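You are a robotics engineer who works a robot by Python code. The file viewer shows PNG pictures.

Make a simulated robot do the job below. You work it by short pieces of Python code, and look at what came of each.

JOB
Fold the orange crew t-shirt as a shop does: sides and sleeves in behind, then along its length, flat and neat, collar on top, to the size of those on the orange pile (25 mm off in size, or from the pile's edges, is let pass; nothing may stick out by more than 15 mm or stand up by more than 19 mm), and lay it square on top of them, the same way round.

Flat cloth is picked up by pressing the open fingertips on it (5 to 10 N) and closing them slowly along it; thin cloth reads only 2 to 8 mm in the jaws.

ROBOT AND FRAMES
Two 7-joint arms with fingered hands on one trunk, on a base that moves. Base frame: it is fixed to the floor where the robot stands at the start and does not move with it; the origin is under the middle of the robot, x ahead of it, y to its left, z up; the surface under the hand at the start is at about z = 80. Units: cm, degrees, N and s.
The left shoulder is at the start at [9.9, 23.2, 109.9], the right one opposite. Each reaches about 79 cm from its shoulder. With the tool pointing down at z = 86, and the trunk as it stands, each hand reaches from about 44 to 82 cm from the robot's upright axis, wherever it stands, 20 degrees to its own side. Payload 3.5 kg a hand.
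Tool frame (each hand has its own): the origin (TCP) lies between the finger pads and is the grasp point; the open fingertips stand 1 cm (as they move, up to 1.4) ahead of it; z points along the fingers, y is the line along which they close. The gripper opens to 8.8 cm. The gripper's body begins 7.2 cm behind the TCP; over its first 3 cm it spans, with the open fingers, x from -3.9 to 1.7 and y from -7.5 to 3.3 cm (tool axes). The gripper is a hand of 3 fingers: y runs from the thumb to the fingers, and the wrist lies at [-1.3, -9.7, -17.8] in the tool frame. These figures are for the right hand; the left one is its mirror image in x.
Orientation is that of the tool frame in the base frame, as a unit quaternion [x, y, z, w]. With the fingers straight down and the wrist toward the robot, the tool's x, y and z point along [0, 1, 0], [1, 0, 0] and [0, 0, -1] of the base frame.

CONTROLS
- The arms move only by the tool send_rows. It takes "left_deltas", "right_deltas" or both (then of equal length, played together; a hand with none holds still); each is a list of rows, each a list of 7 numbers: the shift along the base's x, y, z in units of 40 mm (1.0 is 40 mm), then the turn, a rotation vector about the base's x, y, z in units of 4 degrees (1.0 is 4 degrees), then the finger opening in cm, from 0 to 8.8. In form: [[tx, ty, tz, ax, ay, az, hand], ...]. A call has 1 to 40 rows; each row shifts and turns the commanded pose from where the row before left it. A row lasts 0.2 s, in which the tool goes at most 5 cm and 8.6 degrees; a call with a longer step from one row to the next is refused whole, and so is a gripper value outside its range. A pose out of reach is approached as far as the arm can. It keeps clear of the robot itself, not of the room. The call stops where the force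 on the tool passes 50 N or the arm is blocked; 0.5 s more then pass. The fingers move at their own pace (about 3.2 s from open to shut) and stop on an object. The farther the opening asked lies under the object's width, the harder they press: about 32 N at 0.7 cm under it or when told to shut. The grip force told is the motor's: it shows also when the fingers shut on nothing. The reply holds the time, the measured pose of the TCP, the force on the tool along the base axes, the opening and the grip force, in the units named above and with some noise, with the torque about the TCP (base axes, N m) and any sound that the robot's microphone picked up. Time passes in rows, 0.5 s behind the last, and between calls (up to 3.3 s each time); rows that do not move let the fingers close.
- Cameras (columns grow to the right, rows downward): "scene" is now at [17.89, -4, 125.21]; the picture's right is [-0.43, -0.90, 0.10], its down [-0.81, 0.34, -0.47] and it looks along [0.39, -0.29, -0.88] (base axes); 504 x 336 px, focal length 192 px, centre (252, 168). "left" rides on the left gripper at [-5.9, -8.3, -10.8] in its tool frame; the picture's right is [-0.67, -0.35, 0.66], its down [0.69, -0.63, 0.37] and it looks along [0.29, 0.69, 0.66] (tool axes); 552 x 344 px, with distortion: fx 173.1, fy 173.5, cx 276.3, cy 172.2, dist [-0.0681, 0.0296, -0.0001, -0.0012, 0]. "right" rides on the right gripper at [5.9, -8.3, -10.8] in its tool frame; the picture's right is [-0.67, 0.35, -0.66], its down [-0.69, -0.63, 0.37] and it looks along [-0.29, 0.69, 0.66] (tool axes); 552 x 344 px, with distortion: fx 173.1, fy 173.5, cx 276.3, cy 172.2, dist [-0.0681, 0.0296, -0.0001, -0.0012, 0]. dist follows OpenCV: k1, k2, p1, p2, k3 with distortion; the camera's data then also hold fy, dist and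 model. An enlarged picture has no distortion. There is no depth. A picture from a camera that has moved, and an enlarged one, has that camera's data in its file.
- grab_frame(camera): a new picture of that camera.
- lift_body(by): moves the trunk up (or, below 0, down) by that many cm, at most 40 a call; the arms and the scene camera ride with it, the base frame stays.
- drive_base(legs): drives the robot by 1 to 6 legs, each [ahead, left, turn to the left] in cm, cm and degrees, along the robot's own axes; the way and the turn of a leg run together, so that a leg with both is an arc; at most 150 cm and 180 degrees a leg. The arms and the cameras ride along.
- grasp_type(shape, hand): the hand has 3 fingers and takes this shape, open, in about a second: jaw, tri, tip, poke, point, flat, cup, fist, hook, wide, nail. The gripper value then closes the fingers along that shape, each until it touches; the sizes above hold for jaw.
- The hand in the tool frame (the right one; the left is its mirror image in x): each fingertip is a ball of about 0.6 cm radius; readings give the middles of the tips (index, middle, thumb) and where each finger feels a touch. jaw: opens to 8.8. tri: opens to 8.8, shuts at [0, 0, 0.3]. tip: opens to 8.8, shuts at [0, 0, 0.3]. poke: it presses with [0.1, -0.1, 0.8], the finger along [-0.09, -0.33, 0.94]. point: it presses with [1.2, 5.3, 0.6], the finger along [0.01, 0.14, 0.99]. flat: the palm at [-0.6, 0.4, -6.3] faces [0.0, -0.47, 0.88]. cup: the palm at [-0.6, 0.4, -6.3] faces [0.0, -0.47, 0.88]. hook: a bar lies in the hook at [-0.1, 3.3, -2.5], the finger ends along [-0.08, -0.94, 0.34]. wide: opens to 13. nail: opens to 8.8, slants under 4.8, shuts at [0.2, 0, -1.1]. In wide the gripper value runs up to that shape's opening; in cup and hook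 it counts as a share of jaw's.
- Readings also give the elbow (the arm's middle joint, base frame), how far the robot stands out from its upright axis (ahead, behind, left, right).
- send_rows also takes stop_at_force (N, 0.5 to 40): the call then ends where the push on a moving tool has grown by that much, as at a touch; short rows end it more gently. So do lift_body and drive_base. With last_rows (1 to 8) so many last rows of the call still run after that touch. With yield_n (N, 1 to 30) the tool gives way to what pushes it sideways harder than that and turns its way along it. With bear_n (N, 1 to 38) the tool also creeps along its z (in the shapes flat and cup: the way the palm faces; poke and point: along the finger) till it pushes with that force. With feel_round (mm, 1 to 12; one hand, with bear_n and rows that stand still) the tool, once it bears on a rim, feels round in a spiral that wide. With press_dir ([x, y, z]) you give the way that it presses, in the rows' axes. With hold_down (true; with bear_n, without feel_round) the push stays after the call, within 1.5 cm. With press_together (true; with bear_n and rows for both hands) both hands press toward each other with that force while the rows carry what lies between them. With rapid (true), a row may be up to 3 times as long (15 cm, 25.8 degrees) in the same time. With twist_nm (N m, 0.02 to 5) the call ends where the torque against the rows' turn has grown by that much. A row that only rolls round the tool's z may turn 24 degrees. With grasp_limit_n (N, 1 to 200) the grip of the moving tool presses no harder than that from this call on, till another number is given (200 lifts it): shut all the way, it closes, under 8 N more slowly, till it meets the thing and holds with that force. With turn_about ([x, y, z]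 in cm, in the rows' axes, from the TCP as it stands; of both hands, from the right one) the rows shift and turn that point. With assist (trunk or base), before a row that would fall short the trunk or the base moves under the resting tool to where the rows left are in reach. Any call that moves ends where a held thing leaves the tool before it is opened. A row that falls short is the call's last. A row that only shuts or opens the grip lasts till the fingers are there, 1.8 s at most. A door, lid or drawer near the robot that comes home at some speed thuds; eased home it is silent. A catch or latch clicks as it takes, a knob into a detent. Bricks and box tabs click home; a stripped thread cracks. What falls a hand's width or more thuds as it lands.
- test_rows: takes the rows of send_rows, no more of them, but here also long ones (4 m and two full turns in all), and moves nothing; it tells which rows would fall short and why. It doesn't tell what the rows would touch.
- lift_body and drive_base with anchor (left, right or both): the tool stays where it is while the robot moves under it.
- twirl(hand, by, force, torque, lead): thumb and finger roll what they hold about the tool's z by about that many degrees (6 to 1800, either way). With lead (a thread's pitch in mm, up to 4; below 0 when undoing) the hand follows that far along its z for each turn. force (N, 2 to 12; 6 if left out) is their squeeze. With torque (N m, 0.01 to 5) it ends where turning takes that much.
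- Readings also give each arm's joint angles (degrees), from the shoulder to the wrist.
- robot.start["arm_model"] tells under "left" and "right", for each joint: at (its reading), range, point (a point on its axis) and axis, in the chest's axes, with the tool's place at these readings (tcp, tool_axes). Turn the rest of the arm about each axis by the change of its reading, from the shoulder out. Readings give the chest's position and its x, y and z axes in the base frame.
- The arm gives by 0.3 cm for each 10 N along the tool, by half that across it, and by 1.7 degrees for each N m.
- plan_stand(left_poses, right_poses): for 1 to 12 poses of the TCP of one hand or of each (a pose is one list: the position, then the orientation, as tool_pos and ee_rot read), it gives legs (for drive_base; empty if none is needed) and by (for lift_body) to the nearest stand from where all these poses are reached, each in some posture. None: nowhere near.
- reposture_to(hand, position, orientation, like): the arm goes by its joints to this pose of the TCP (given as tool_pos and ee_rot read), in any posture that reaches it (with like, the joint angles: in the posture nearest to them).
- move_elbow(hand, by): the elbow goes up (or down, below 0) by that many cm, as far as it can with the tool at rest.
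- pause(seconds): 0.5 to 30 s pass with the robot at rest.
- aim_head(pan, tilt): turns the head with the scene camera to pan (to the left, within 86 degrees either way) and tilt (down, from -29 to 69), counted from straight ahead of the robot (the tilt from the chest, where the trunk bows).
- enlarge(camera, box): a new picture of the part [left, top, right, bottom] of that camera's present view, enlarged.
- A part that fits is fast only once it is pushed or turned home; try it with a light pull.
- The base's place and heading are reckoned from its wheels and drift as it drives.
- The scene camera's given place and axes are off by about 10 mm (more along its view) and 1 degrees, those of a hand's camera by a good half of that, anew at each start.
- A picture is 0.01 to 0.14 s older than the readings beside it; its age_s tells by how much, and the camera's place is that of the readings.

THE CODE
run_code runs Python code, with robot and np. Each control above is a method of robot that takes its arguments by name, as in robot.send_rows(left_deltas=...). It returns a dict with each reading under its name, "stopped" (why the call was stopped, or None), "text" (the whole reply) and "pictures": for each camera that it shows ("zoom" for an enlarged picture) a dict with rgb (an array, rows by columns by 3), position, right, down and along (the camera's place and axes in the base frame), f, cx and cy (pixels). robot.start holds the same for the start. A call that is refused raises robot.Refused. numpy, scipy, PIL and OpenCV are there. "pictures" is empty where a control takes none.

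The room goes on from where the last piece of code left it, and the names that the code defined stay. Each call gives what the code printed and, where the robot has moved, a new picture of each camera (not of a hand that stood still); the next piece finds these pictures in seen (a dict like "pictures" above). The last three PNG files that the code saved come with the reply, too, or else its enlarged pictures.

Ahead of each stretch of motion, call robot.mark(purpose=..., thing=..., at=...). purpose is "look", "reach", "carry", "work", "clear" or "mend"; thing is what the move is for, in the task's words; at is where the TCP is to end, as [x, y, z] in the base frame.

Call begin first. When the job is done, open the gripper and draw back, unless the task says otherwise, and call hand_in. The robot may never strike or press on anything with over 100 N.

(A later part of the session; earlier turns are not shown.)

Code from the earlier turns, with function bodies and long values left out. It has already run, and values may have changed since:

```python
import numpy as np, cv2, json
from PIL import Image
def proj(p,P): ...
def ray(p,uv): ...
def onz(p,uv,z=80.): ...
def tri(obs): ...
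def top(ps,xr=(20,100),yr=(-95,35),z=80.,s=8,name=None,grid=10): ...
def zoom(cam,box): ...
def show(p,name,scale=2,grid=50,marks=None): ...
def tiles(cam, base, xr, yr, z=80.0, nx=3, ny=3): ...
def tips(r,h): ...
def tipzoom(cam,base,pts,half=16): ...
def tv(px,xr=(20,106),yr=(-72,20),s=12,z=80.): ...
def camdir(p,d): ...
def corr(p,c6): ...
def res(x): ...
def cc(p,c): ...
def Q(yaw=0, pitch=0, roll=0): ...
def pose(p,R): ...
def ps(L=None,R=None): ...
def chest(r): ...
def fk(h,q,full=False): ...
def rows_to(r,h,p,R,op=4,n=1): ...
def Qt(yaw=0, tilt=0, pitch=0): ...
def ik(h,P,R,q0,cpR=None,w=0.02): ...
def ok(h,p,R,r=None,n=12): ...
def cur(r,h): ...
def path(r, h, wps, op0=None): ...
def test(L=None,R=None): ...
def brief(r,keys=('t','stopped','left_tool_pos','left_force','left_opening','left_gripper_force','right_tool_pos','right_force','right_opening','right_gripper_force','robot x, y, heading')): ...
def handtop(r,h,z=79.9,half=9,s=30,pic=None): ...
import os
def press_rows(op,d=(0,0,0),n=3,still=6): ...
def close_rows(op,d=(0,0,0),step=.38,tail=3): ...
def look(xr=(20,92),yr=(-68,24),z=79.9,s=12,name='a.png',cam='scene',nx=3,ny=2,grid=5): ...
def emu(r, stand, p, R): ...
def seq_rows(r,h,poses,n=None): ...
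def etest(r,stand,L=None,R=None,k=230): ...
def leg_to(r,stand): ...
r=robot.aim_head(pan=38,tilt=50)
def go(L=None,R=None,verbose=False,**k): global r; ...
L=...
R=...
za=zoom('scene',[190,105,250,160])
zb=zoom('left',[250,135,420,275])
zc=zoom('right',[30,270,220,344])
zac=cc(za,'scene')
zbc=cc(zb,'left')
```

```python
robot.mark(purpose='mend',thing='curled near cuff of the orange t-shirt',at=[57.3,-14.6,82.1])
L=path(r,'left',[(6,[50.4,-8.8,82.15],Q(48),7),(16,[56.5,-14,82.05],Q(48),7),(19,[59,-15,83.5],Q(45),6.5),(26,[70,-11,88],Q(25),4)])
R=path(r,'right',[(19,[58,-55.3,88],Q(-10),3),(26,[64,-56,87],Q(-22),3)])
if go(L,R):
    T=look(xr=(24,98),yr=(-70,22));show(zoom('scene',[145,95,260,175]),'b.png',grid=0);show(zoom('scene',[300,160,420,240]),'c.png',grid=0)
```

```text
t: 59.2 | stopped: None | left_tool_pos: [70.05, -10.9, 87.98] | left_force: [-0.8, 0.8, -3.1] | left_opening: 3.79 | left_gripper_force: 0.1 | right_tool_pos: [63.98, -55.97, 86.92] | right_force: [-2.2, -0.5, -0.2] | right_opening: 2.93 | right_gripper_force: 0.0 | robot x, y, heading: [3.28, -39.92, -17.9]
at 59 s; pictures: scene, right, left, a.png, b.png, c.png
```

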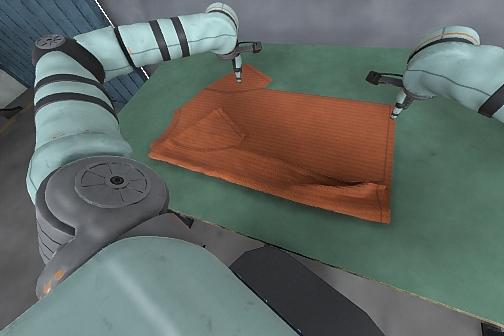

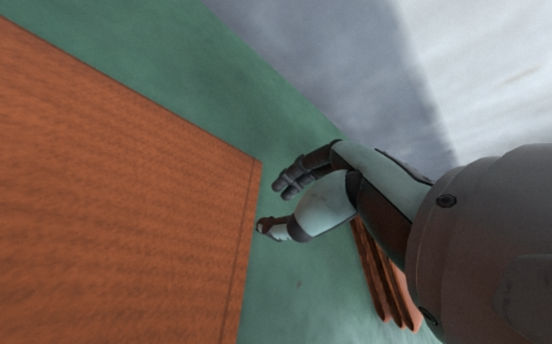

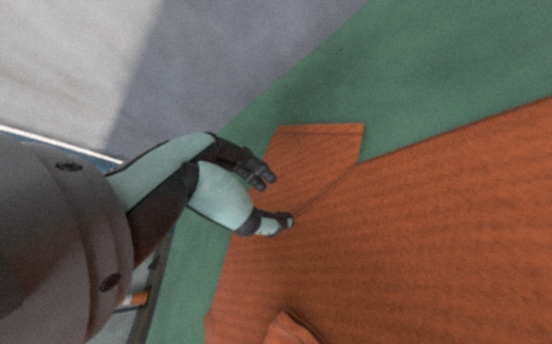

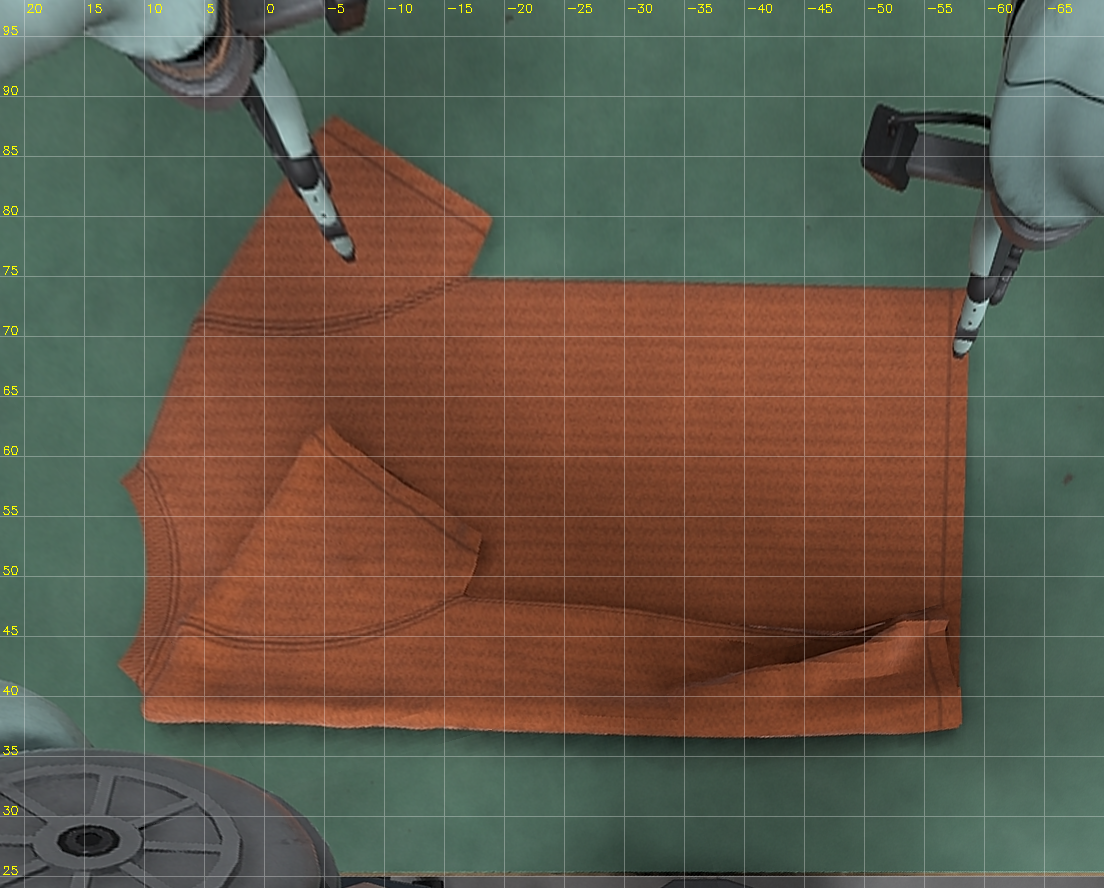

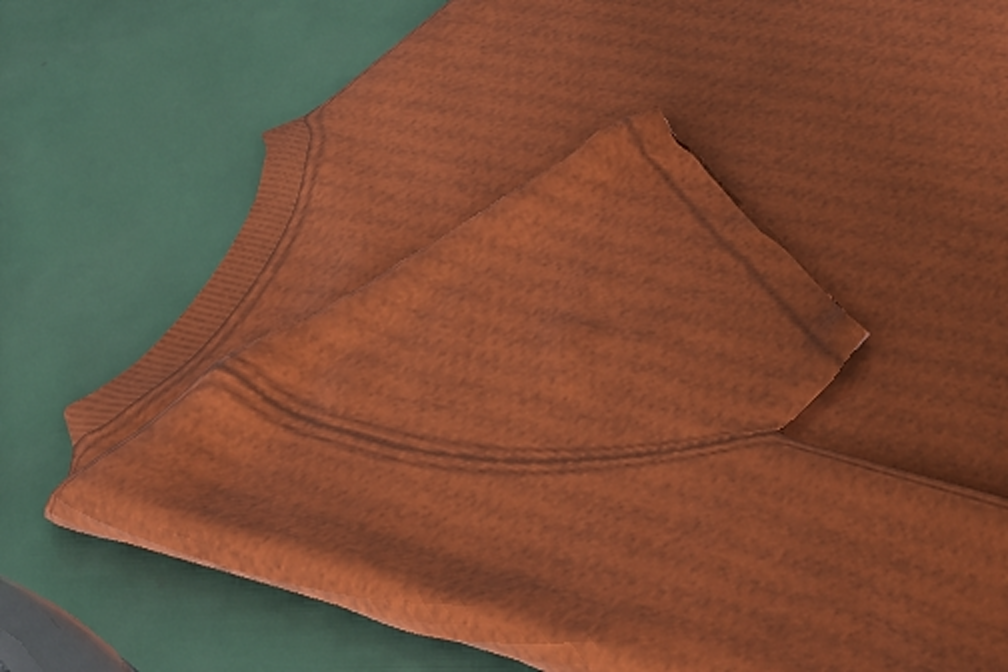

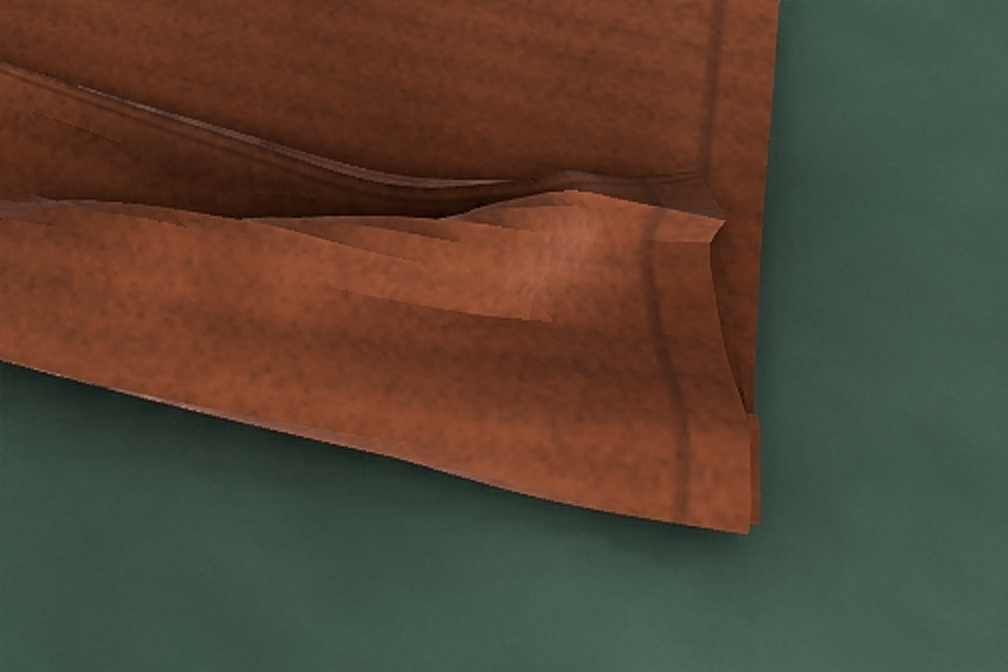

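```python
robot.mark(purpose='reach',thing='far sleeve tip and far hem corner of the orange t-shirt',at=[85.1,-6.4,81])
r=robot.drive_base(legs=[leg_to(r,(7.2,-40.3,-17.9))]);brief(r)
L=path(r,'left',[(6,[83,-7,85],Q(13),3),(10,[85.1,-6.4,82.2],Q(11),3)])
R=path(r,'right',[(6,[71,-56.3,84.5],Q(-30),3),(10,[71.4,-56.5,82.2],Q(-33),3)])
if go(L,R):
    Image.fromarray(np.hstack([handtop(r,'left'),handtop(r,'right')])).save('a.png');os.remove('tmp.png')
    print(r['left_joint angles'],r['right_joint angles'],r['left_fingertips'])
```

```text
t: 60.6 | stopped: None | left_tool_pos: [74.03, -11.35, 87.95] | left_force: [0.6, 0.1, -0.3] | left_opening: 4.0 | left_gripper_force: 0.1 | right_tool_pos: [67.99, -56.4, 86.88] | right_force: [-0.8, -0.5, -0.3] | right_opening: 2.93 | right_gripper_force: 0.1 | robot x, y, heading: [6.56, -40.43, -17.8]
t: 63.7 | stopped: None | left_tool_pos: [85.04, -6.38, 82.26] | left_force: [0.0, -0.4, -1.2] | left_opening: 2.77 | left_gripper_force: 0.0 | right_tool_pos: [71.29, -56.49, 82.31] | right_force: [-0.3, -0.5, -0.6] | right_opening: 2.93 | right_gripper_force: 0.1 | robot x, y, heading: [6.54, -40.42, -17.8]
[62.2, 72.9, -50.9, 57.8, 81.7, -58.9, 51.1] [96.3, 12.0, -77.3, 50.9, 74.4, -87.9, 107.4] [[-0.48, 2.07, 0.33], [0.94, 2.11, 0.27], [0.01, -2.13, 0.26]]
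at 64 s; pictures: scene, right, left, a.png
```

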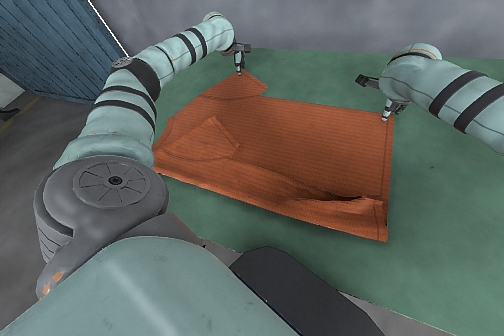

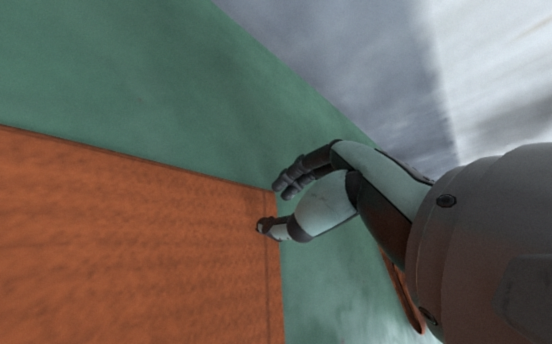

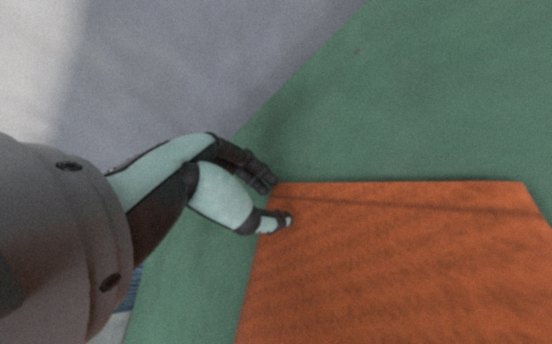

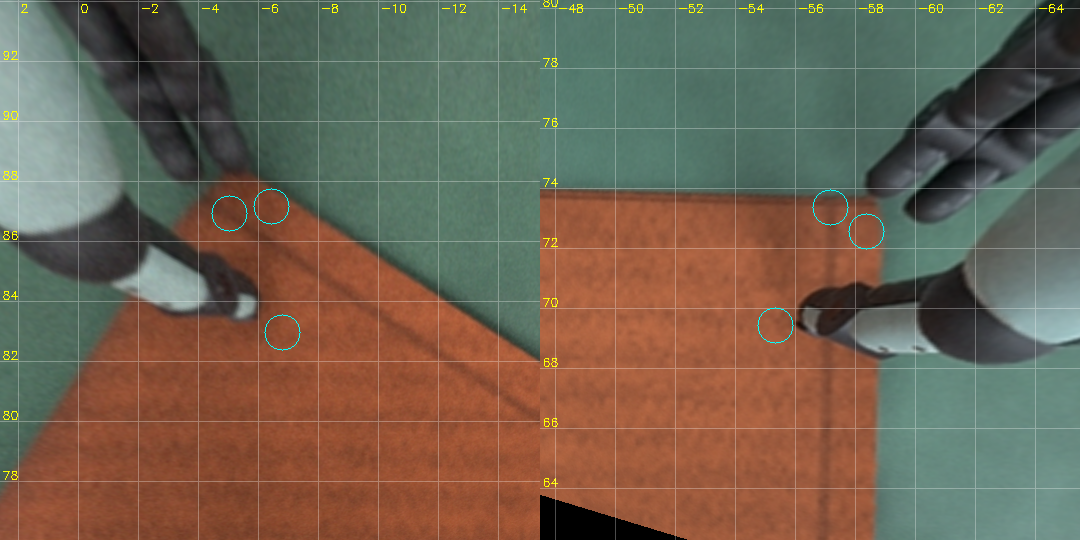

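```python
r=robot.send_rows(left_deltas=press_rows(3,(.3,.3,-.8),still=5),right_deltas=press_rows(3,(.1,-.1,-.8),still=5),bear_n=7);brief(r)
if r['left_force'][2]>3.5 and r['right_force'][2]>3.5:
    r=robot.send_rows(left_deltas=close_rows(3,(-1.2,-.25,0),tail=2),right_deltas=close_rows(3,(-1.0,.65,0),tail=2),bear_n=7);print(r['text'])
show(zoom('left',[210,140,350,260]),'a.png',grid=0);show(zoom('right',[200,140,340,260]),'b.png',grid=0)
T=look(xr=(24,98),yr=(-70,22),name='c.png')
```

```text
t: 65.7 | stopped: None | left_tool_pos: [85.29, -6.18, 81.12] | left_force: [-1.0, 1.1, 7.2] | left_opening: 2.98 | left_gripper_force: 0.0 | right_tool_pos: [71.3, -56.61, 81.03] | right_force: [-0.6, -1.3, 6.3] | right_opening: 3.09 | right_gripper_force: 0.0 | robot x, y, heading: [6.54, -40.42, -17.8]
t: 68.2
left_tool_pos: [84.25, -6.39, 81.16]
left_ee_rot: [0.633, 0.774, 0.001, 0.004]
left_force: [0.3, 1.2, 5.2]
left_mean force: [2.83, 1.72, 6.39]
left_moment: [-0.05, -0.12, -0.2]
left_opening: 0.0
left_gripper_force: 0.0
left_shape: jaw
left_fingertips: [[-0.49, 0.5, 0.43], [0.87, 0.5, 0.37], [0.08, -0.17, 0.21]]
left_joint angles: [59.7, 73.6, -50.7, 60.2, 80.0, -56.9, 53.0]
left_elbow: [46.2, -1.8, 103.9]
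right_tool_pos: [70.49, -56.0, 80.87]
right_ee_rot: [0.879, 0.476, -0.002, 0.001]
right_force: [-0.2, -2.4, 1.7]
right_mean force: [1.41, -1.4, 8.4]
right_moment: [0.24, -0.2, 0.13]
right_opening: 0.42
right_gripper_force: 31.9
right_shape: jaw
right_fingertips: [[0.36, -0.45, -0.39], [-0.57, 0.99, 0.33], [-0.02, 0.55, -0.33]]
right_touch: [-, [-1.09, 0.8, 1.01], -]
right_joint angles: [94.8, 11.6, -77.8, 52.2, 72.8, -88.0, 109.3]
right_elbow: [38.5, -68.4, 103.7]
left joints allow a turn about the tool's z of: [40.0, -60.0]
right joints allow a turn about the tool's z of: [20.0, -90.0]
trunk travel left (down, up): [-16.4, 29.1]
robot x, y, heading: [6.54, -40.43, -17.8]
stands out: [70.0, 25.0, 60.0, 30.0]
chest position: [10.42, -41.38, 108.23]
chest axes: [[0.9274, -0.2994, -0.2244], [0.307, 0.9517, -0.0012], [0.2139, -0.0678, 0.9745]]
head pan, tilt: [38.0, 50.0]
stopped in row 10 (left hand): the held thing left the tool; the commanded pose is now the measured one
at 70 s; pictures: scene, right, left, a.png, b.png, c.png
```

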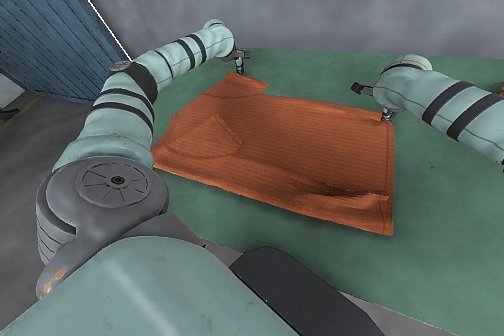

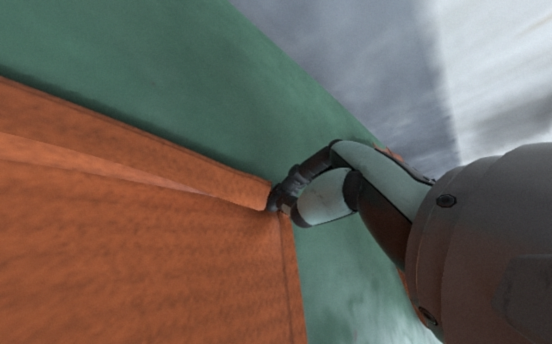

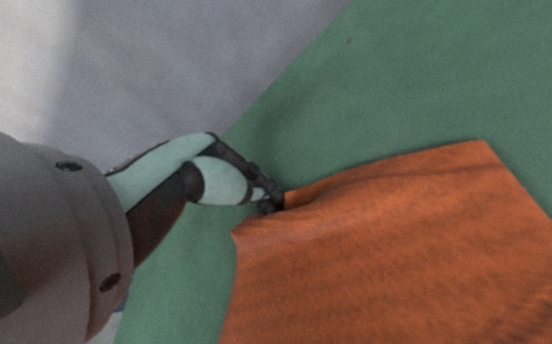

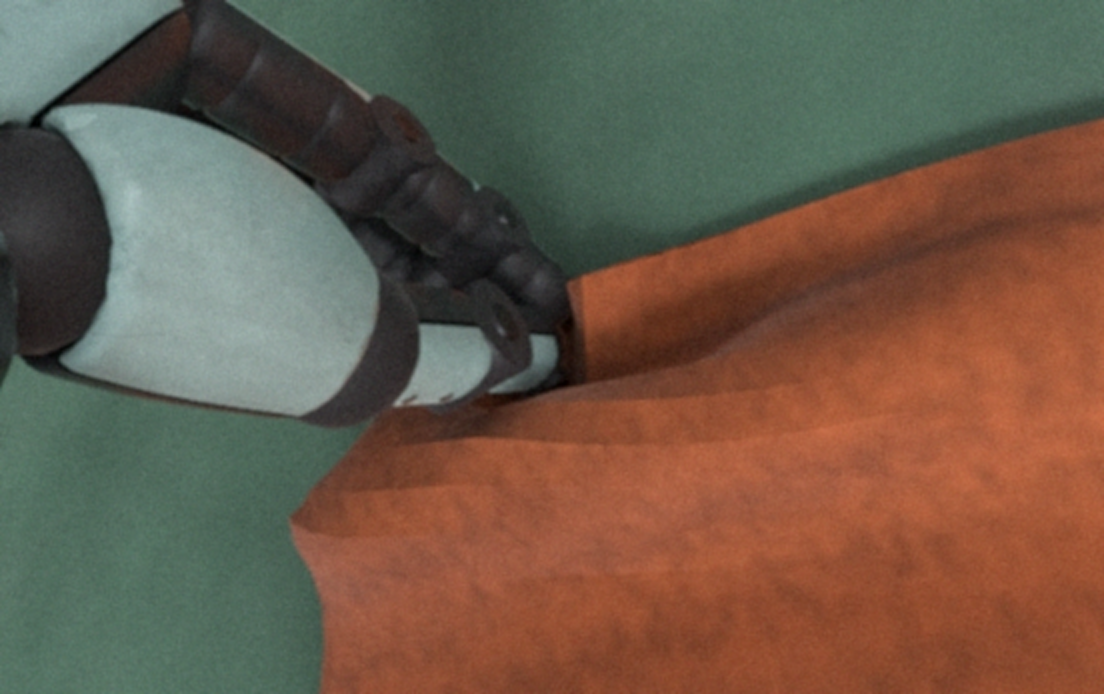

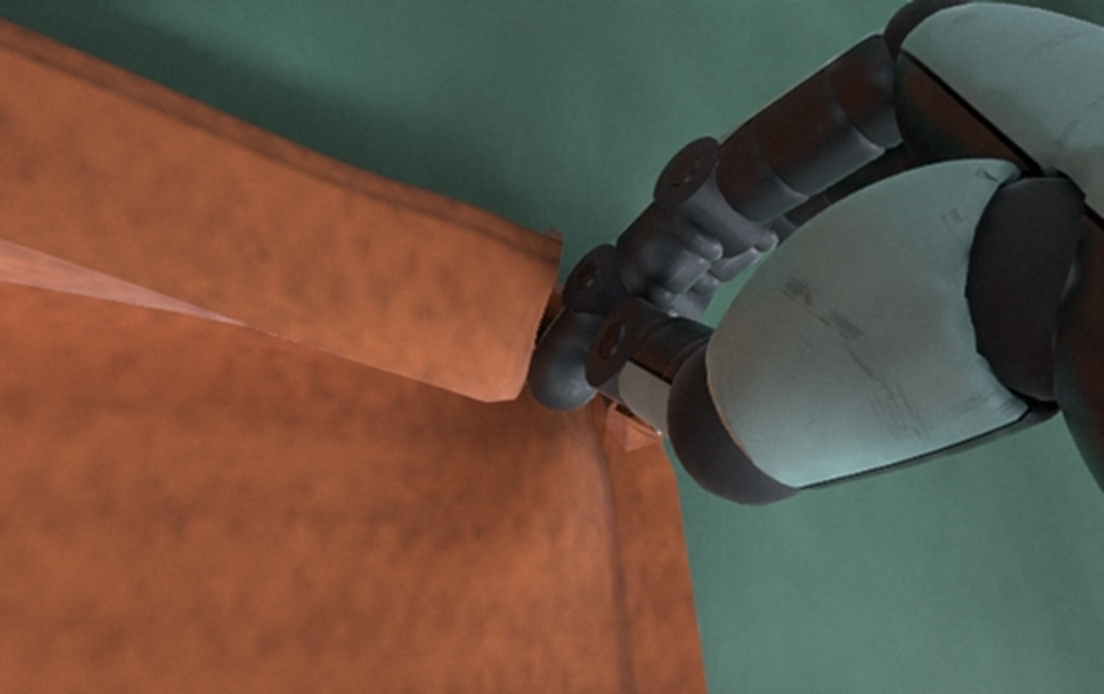

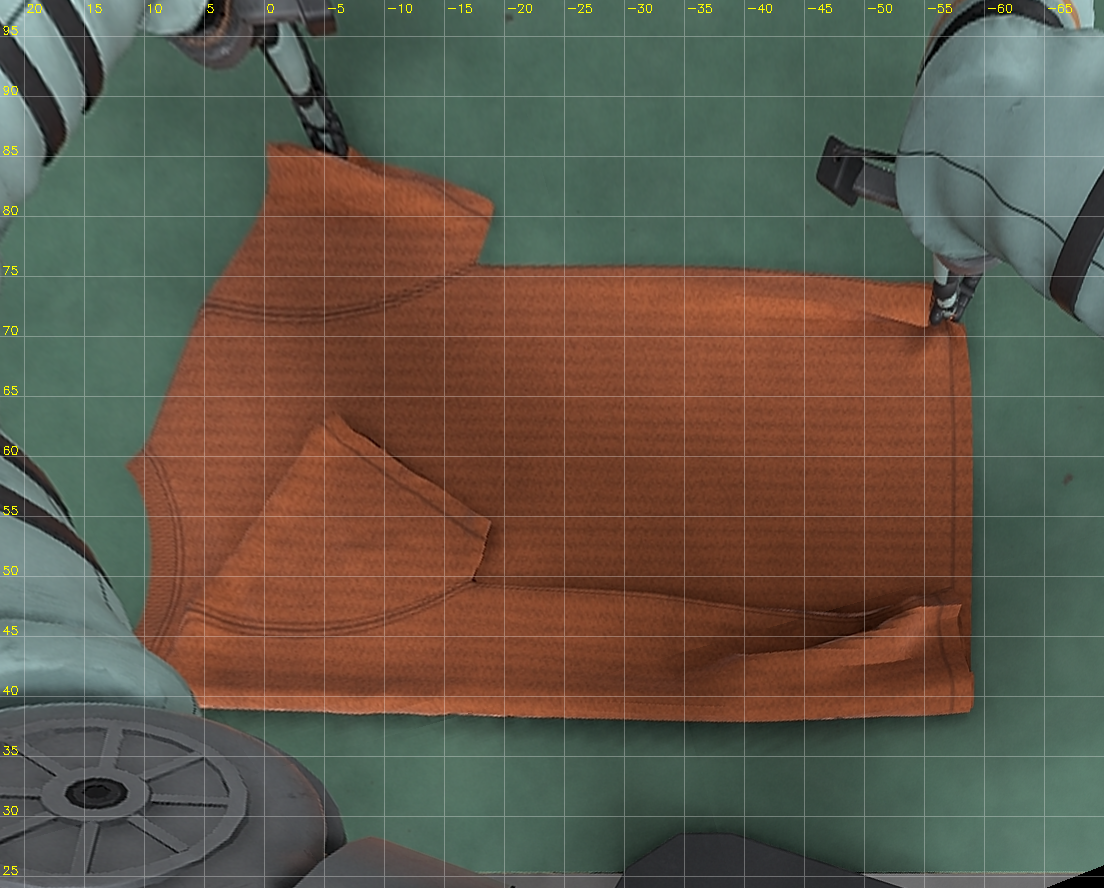

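```python
za=zoom('scene',[212,55,275,100]);zb=zoom('left',[215,160,365,260]);zc=zoom('scene',[355,95,415,140])
show(za,'a.png');show(zb,'b.png');show(zc,'c.png')
r=robot.grab_frame(camera='scene');print(r['text'])
```

```text
taken
at 73 s; pictures: a.png, b.png, c.png
```

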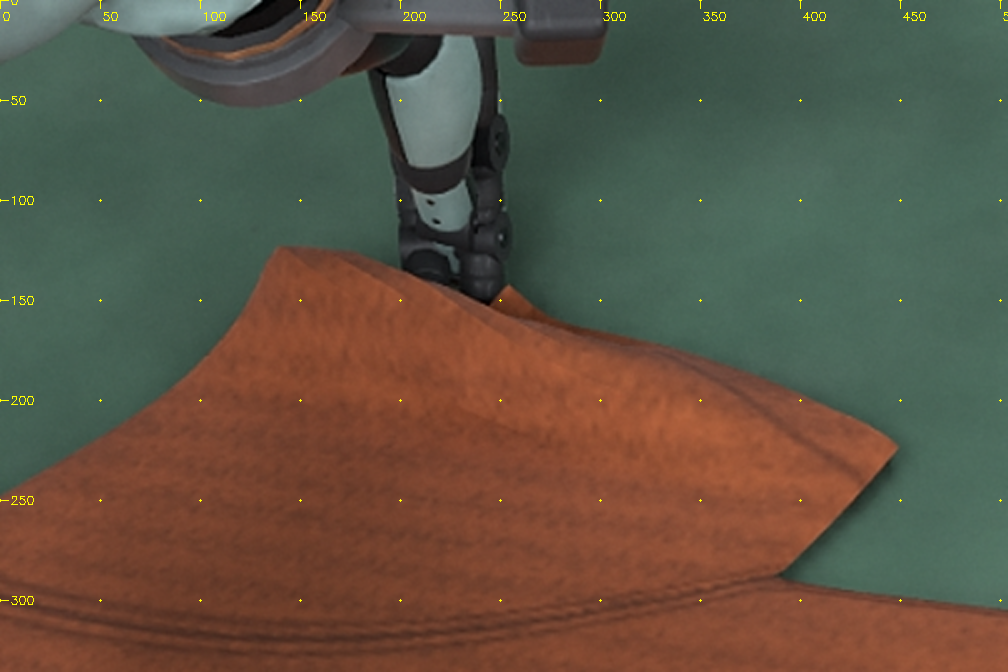

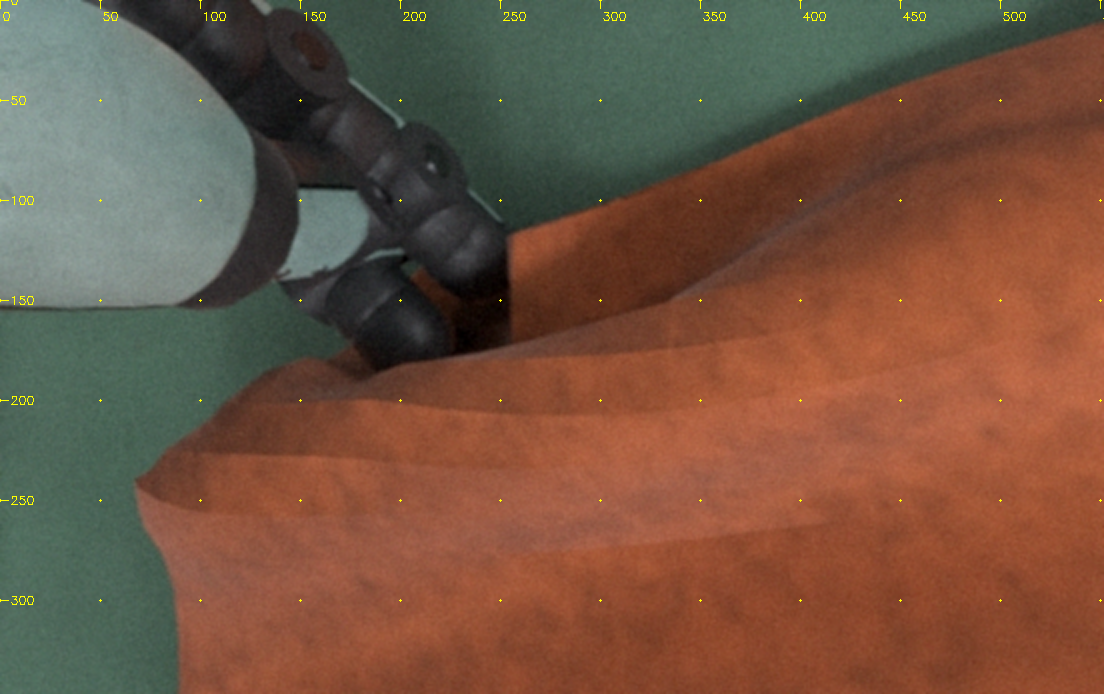

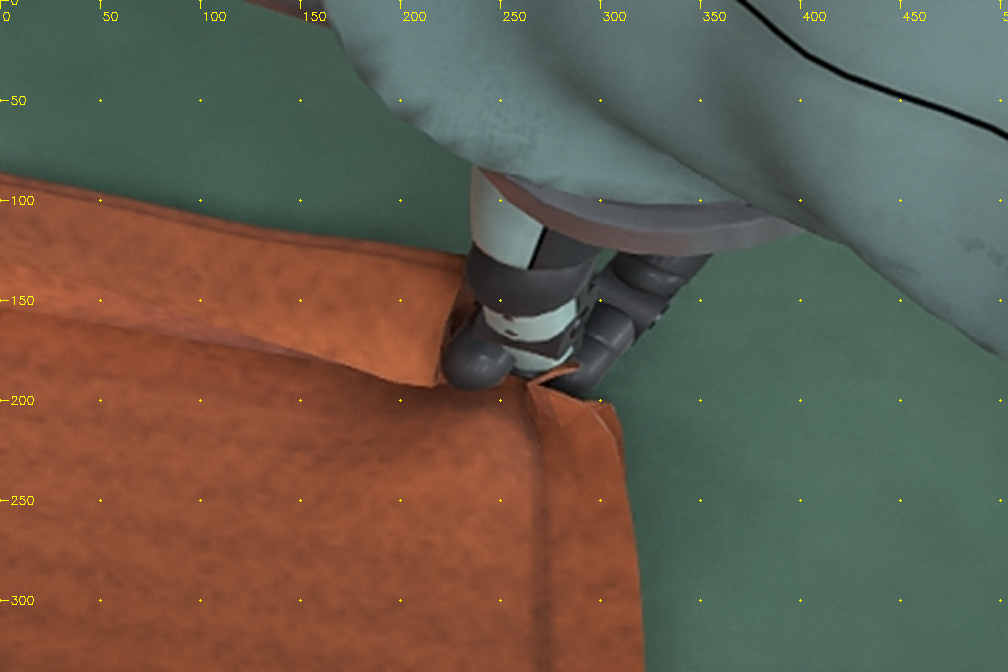

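```python
r=robot.pause(seconds=0.5);print(r['left_fingertips'],r['right_fingertips'],r['right_opening'],r['right_gripper_force'],r['right_force'])
robot.mark(purpose='mend',thing='far sleeve tip of the orange t-shirt, missed pinch',at=[84,-6,84.5])
L=path(r,'left',[(4,[84.6,-6.3,82.0],Q(11),1.5),(10,[84.2,-6,84.6],Q(11),4.5)],op0=0.5)
if go(L,None):
    print(r['left_fingertips'],r['right_fingertips'])
    za=zoom('scene',[212,55,275,100]);zb=zoom('left',[215,150,395,290]);show(za,'a.png');show(zb,'b.png')
```

```text
[[-0.48, -0.41, 0.1], [0.93, -0.64, 0.06], [0.15, 1.07, -0.23]] [[0.33, -0.66, -0.26], [-0.57, 0.99, 0.33], [-0.02, 0.55, -0.33]] 0.42 32.0 [0.2, -1.2, 3.6]
t: 78.9 | stopped: None | left_tool_pos: [84.24, -5.98, 84.5] | left_force: [-0.7, -1.1, -1.9] | left_opening: 4.66 | left_gripper_force: 0.1 | right_tool_pos: [70.48, -55.99, 80.88] | right_force: [0.1, -1.8, 3.9] | right_opening: 0.42 | right_gripper_force: 32.0 | robot x, y, heading: [6.54, -40.42, -17.8]
[[-0.75, 2.83, 0.53], [0.99, 2.67, 0.44], [0.12, -2.77, 0.1]] [[0.33, -0.66, -0.26], [-0.57, 0.99, 0.33], [-0.02, 0.55, -0.33]]
at 79 s; pictures: scene, left, a.png, b.png
```

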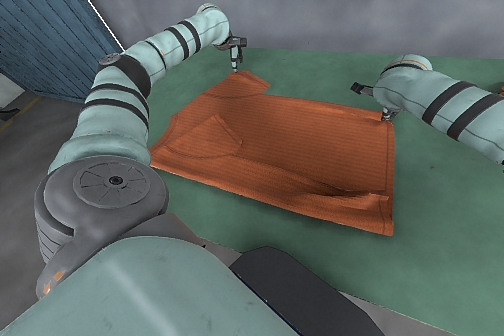

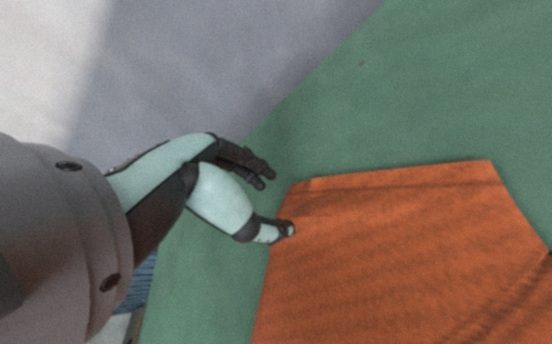

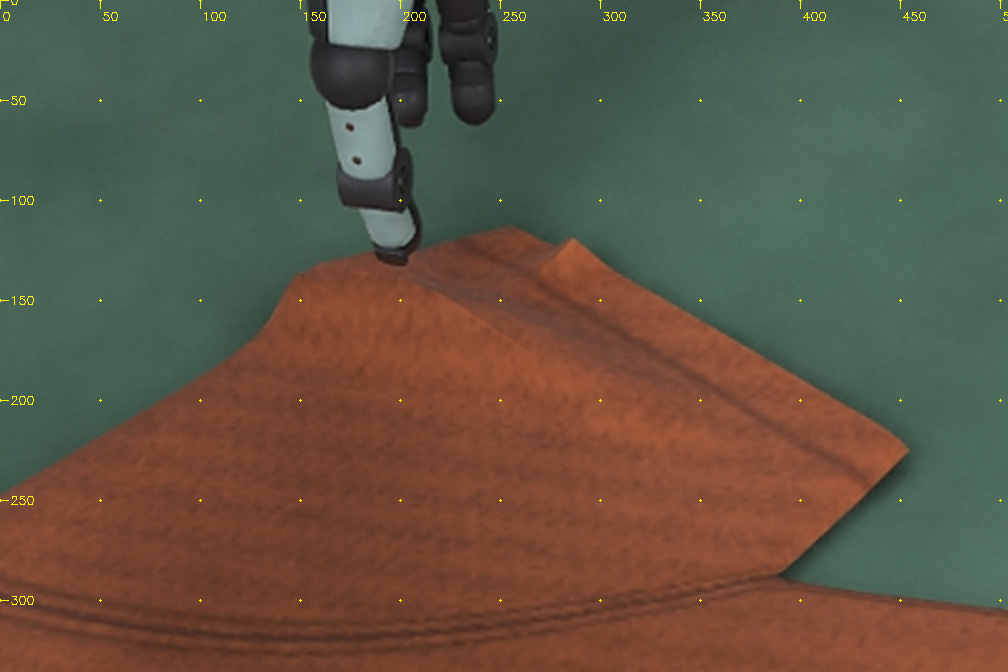

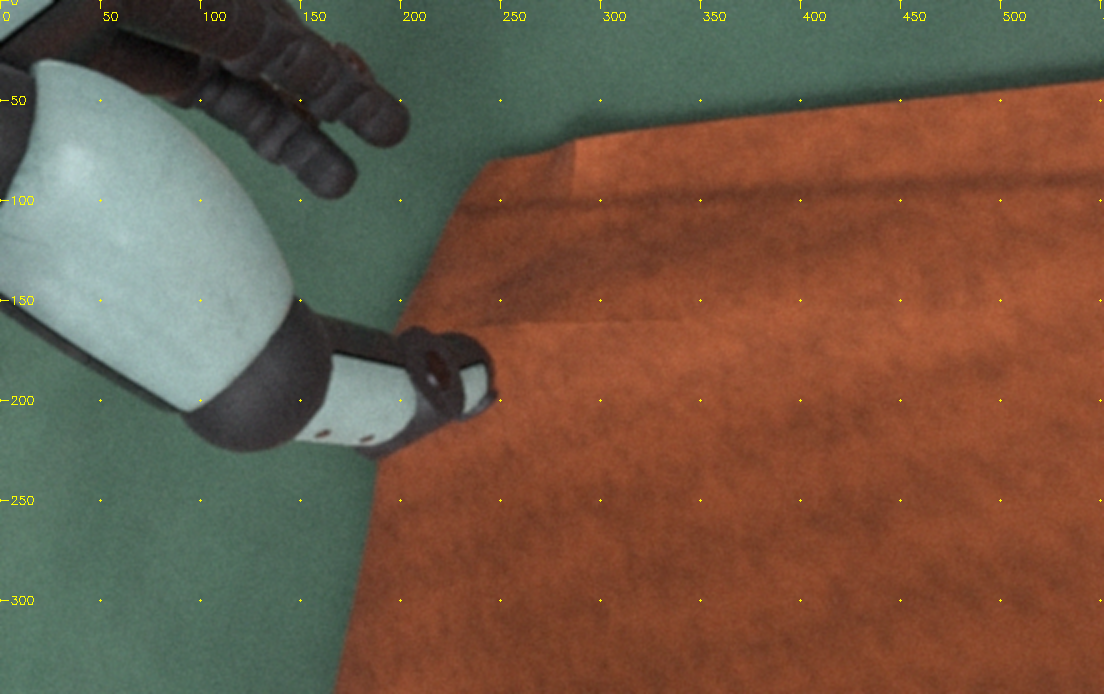

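```python
Image.fromarray(handtop(r,'left',z=80.1,half=10,s=36)).save('a.png');os.remove('tmp.png')
zac=cc(za,'scene');zbc=cc(zb,'left')
for n,a,b in [('tip',(256,113),(244,80)),('kink',(287,119),(288,70))]:
    X,e=tri([(zac,a),(zbc,b)]);print(n,X.round(1),e)
```

```text
tip [88.2 -6.  79.6] [0.21, 0.21]
kink [86.7 -8.5 80.5] [0.16, 0.16]
at 79 s; pictures: a.png
```

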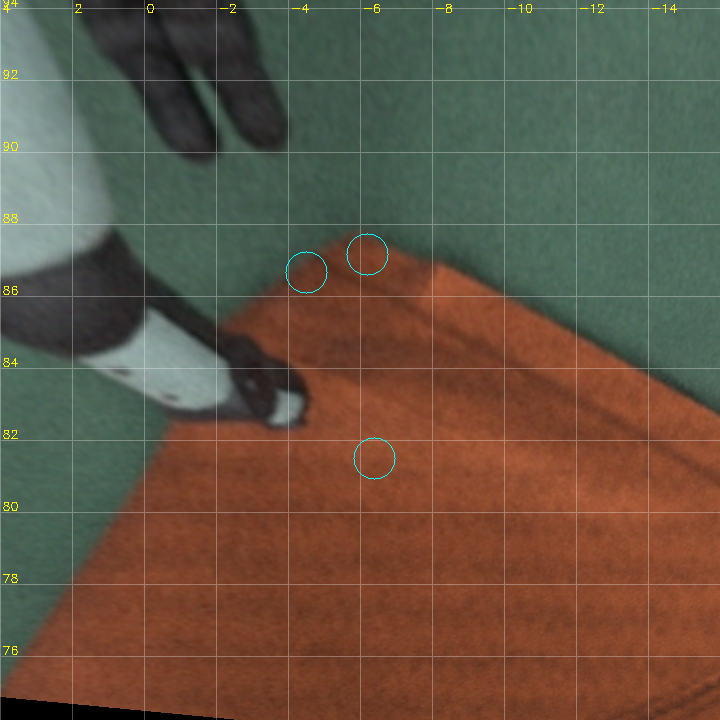

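```python
def close_to(op,end,d=(0,0,0),step=.38,tail=2):
    n=int(np.ceil((op-end)/step));O=np.linspace(op,end,n+1)[1:]
    return [[d[0]/4/n,d[1]/4/n,d[2]/4/n,0,0,0,float(o)] for o in O]+[[0,0,0,0,0,0,end]]*tail
L=path(r,'left',[(5,[84.2,-6.5,81.6],Q(11),4.5)])
go(L,None)
r=robot.send_rows(left_deltas=press_rows(4.5,(0,0,-.2),n=1,still=5),bear_n=6);brief(r)
if r['left_force'][2]>3.5:
    r=robot.send_rows(left_deltas=close_to(4.5,0,(-1.0,-.2,0)),bear_n=6,grasp_limit_n=12);brief(r);print(r['left_fingertips'])
show(zoom('left',[210,140,350,260]),'a.png',grid=0);show(zoom('scene',[212,55,275,100]),'b.png',grid=0)
```

```text
t: 80.6 | stopped: None | left_tool_pos: [84.21, -6.51, 81.65] | left_force: [0.2, -1.7, -0.8] | left_opening: 4.51 | left_gripper_force: 0.1 | right_tool_pos: [70.48, -55.99, 80.88] | right_force: [0.0, -1.6, 3.7] | right_opening: 0.42 | right_gripper_force: 31.8 | robot x, y, heading: [6.54, -40.42, -17.8]
t: 82.4 | stopped: None | left_tool_pos: [84.16, -6.5, 81.08] | left_force: [0.6, -1.3, 6.3] | left_opening: 4.51 | left_gripper_force: 0.1 | right_tool_pos: [70.4, -56.01, 80.88] | right_force: [0.2, -1.0, 3.6] | right_opening: 0.42 | right_gripper_force: 32.2 | robot x, y, heading: [6.54, -40.42, -17.8]
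t: 86.2 | stopped: None | left_tool_pos: [83.26, -6.76, 80.98] | left_force: [1.5, -0.3, 6.4] | left_opening: 0.98 | left_gripper_force: 11.7 | right_tool_pos: [70.42, -56.01, 80.88] | right_force: [0.0, -1.4, 3.3] | right_opening: 0.42 | right_gripper_force: 31.6 | robot x, y, heading: [6.54, -40.42, -17.8]
[[-0.54, 0.8, 0.24], [0.98, 1.08, 0.17], [-0.14, -0.48, 0.1]]
at 86 s; pictures: scene, left, a.png, b.png
```

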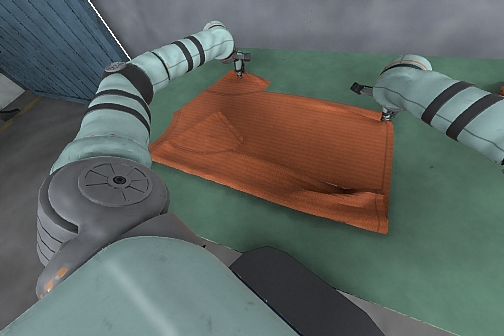

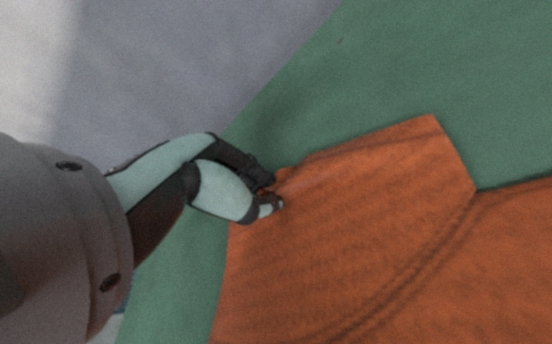

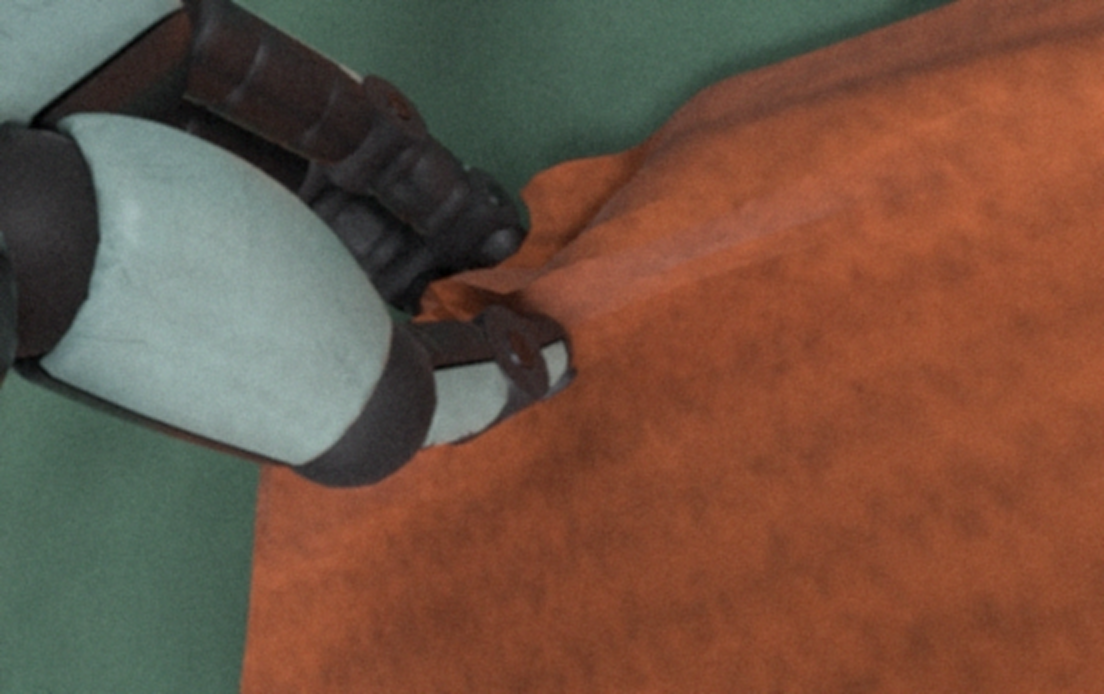

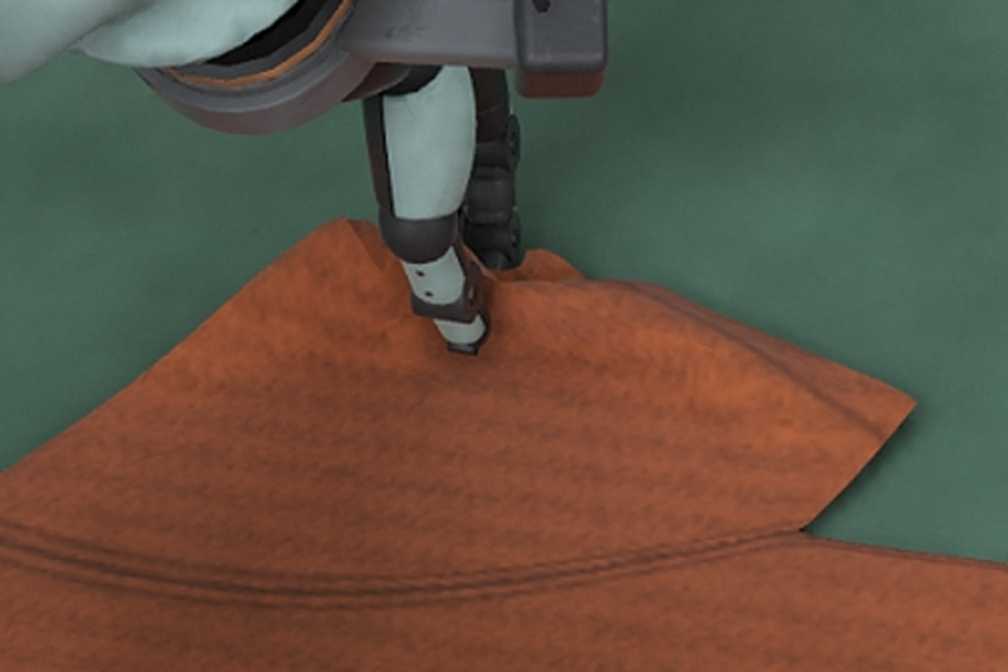

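```python
T=look(xr=(24,98),yr=(-70,22),name='a.png')
```

```text
at 86 s; pictures: a.png
```

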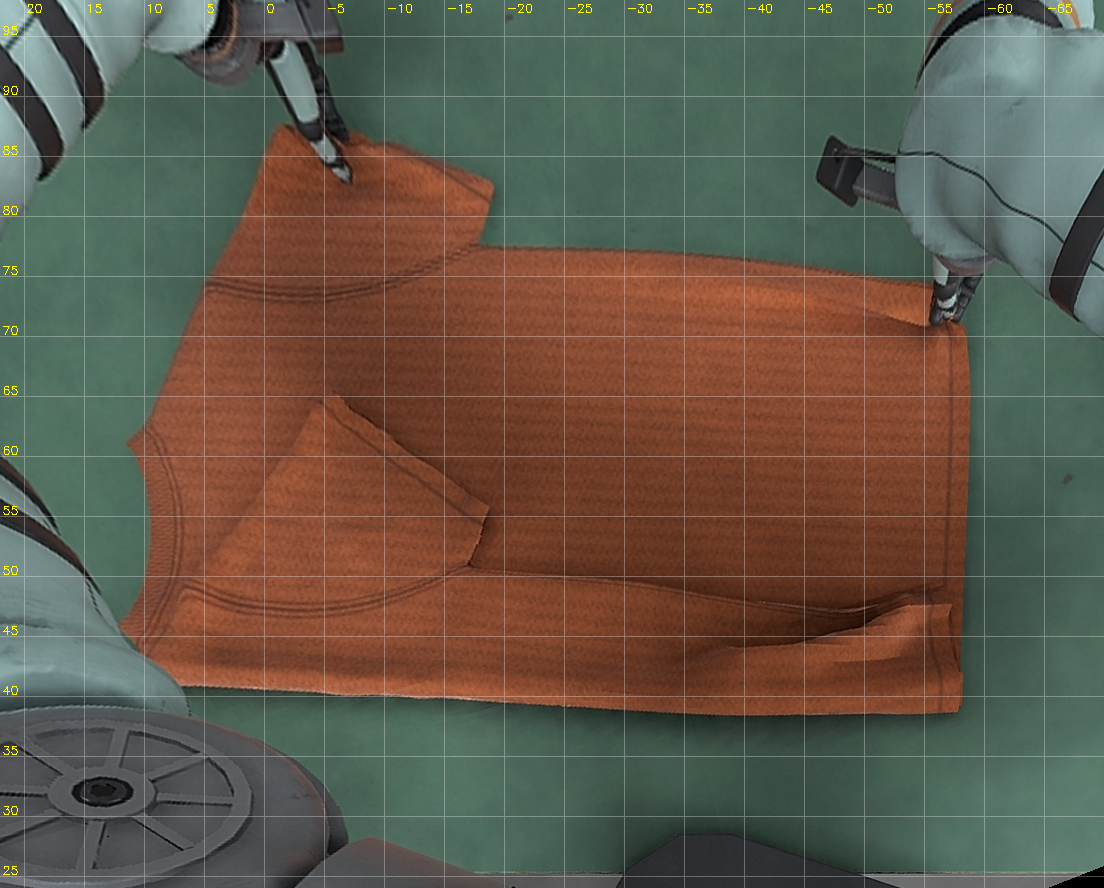

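```python
robot.mark(purpose='work',thing='far side and sleeve of the orange t-shirt: fold in',at=[53.9,-5.9,83])
L=path(r,'left',[(4,[82.2,-6.7,84],Q(11),0),(11,[76,-6.6,92],Q(6),0),(18,[65.5,-6.3,97],Q(-2),0)])
R=path(r,'right',[(4,[70,-56,82.6],Q(-30),0),(11,[67.5,-56,86],Q(-18),0),(18,[63.6,-56,87.5],Q(-2),0)])
go(L,R);print(r['left_fingertips'],r['right_fingertips'])
T=look(xr=(24,98),yr=(-70,22),name='a.png');show(zoom('scene',[130,30,420,240]),'b.png',grid=0)
```

```text
t: 88.4 | stopped: stopped in row 10 (right hand): the held thing left the tool; the commanded pose is now the measured one | left_tool_pos: [77.77, -6.63, 89.84] | left_force: [-0.3, -1.3, -2.1] | left_opening: 0.94 | left_gripper_force: 12.5 | right_tool_pos: [68.31, -56.03, 85.22] | right_force: [-0.2, -1.4, -1.2] | right_opening: 0.0 | right_gripper_force: 32.3 | robot x, y, heading: [6.54, -40.42, -17.8]
[[-0.54, 0.8, 0.24], [0.96, 0.93, 0.22], [-0.14, -0.48, 0.1]] [[0.4, -0.61, -0.26], [-0.94, -0.45, -0.19], [-0.16, 1.38, -0.72]]
at 90 s; pictures: scene, right, left, a.png, b.png
```

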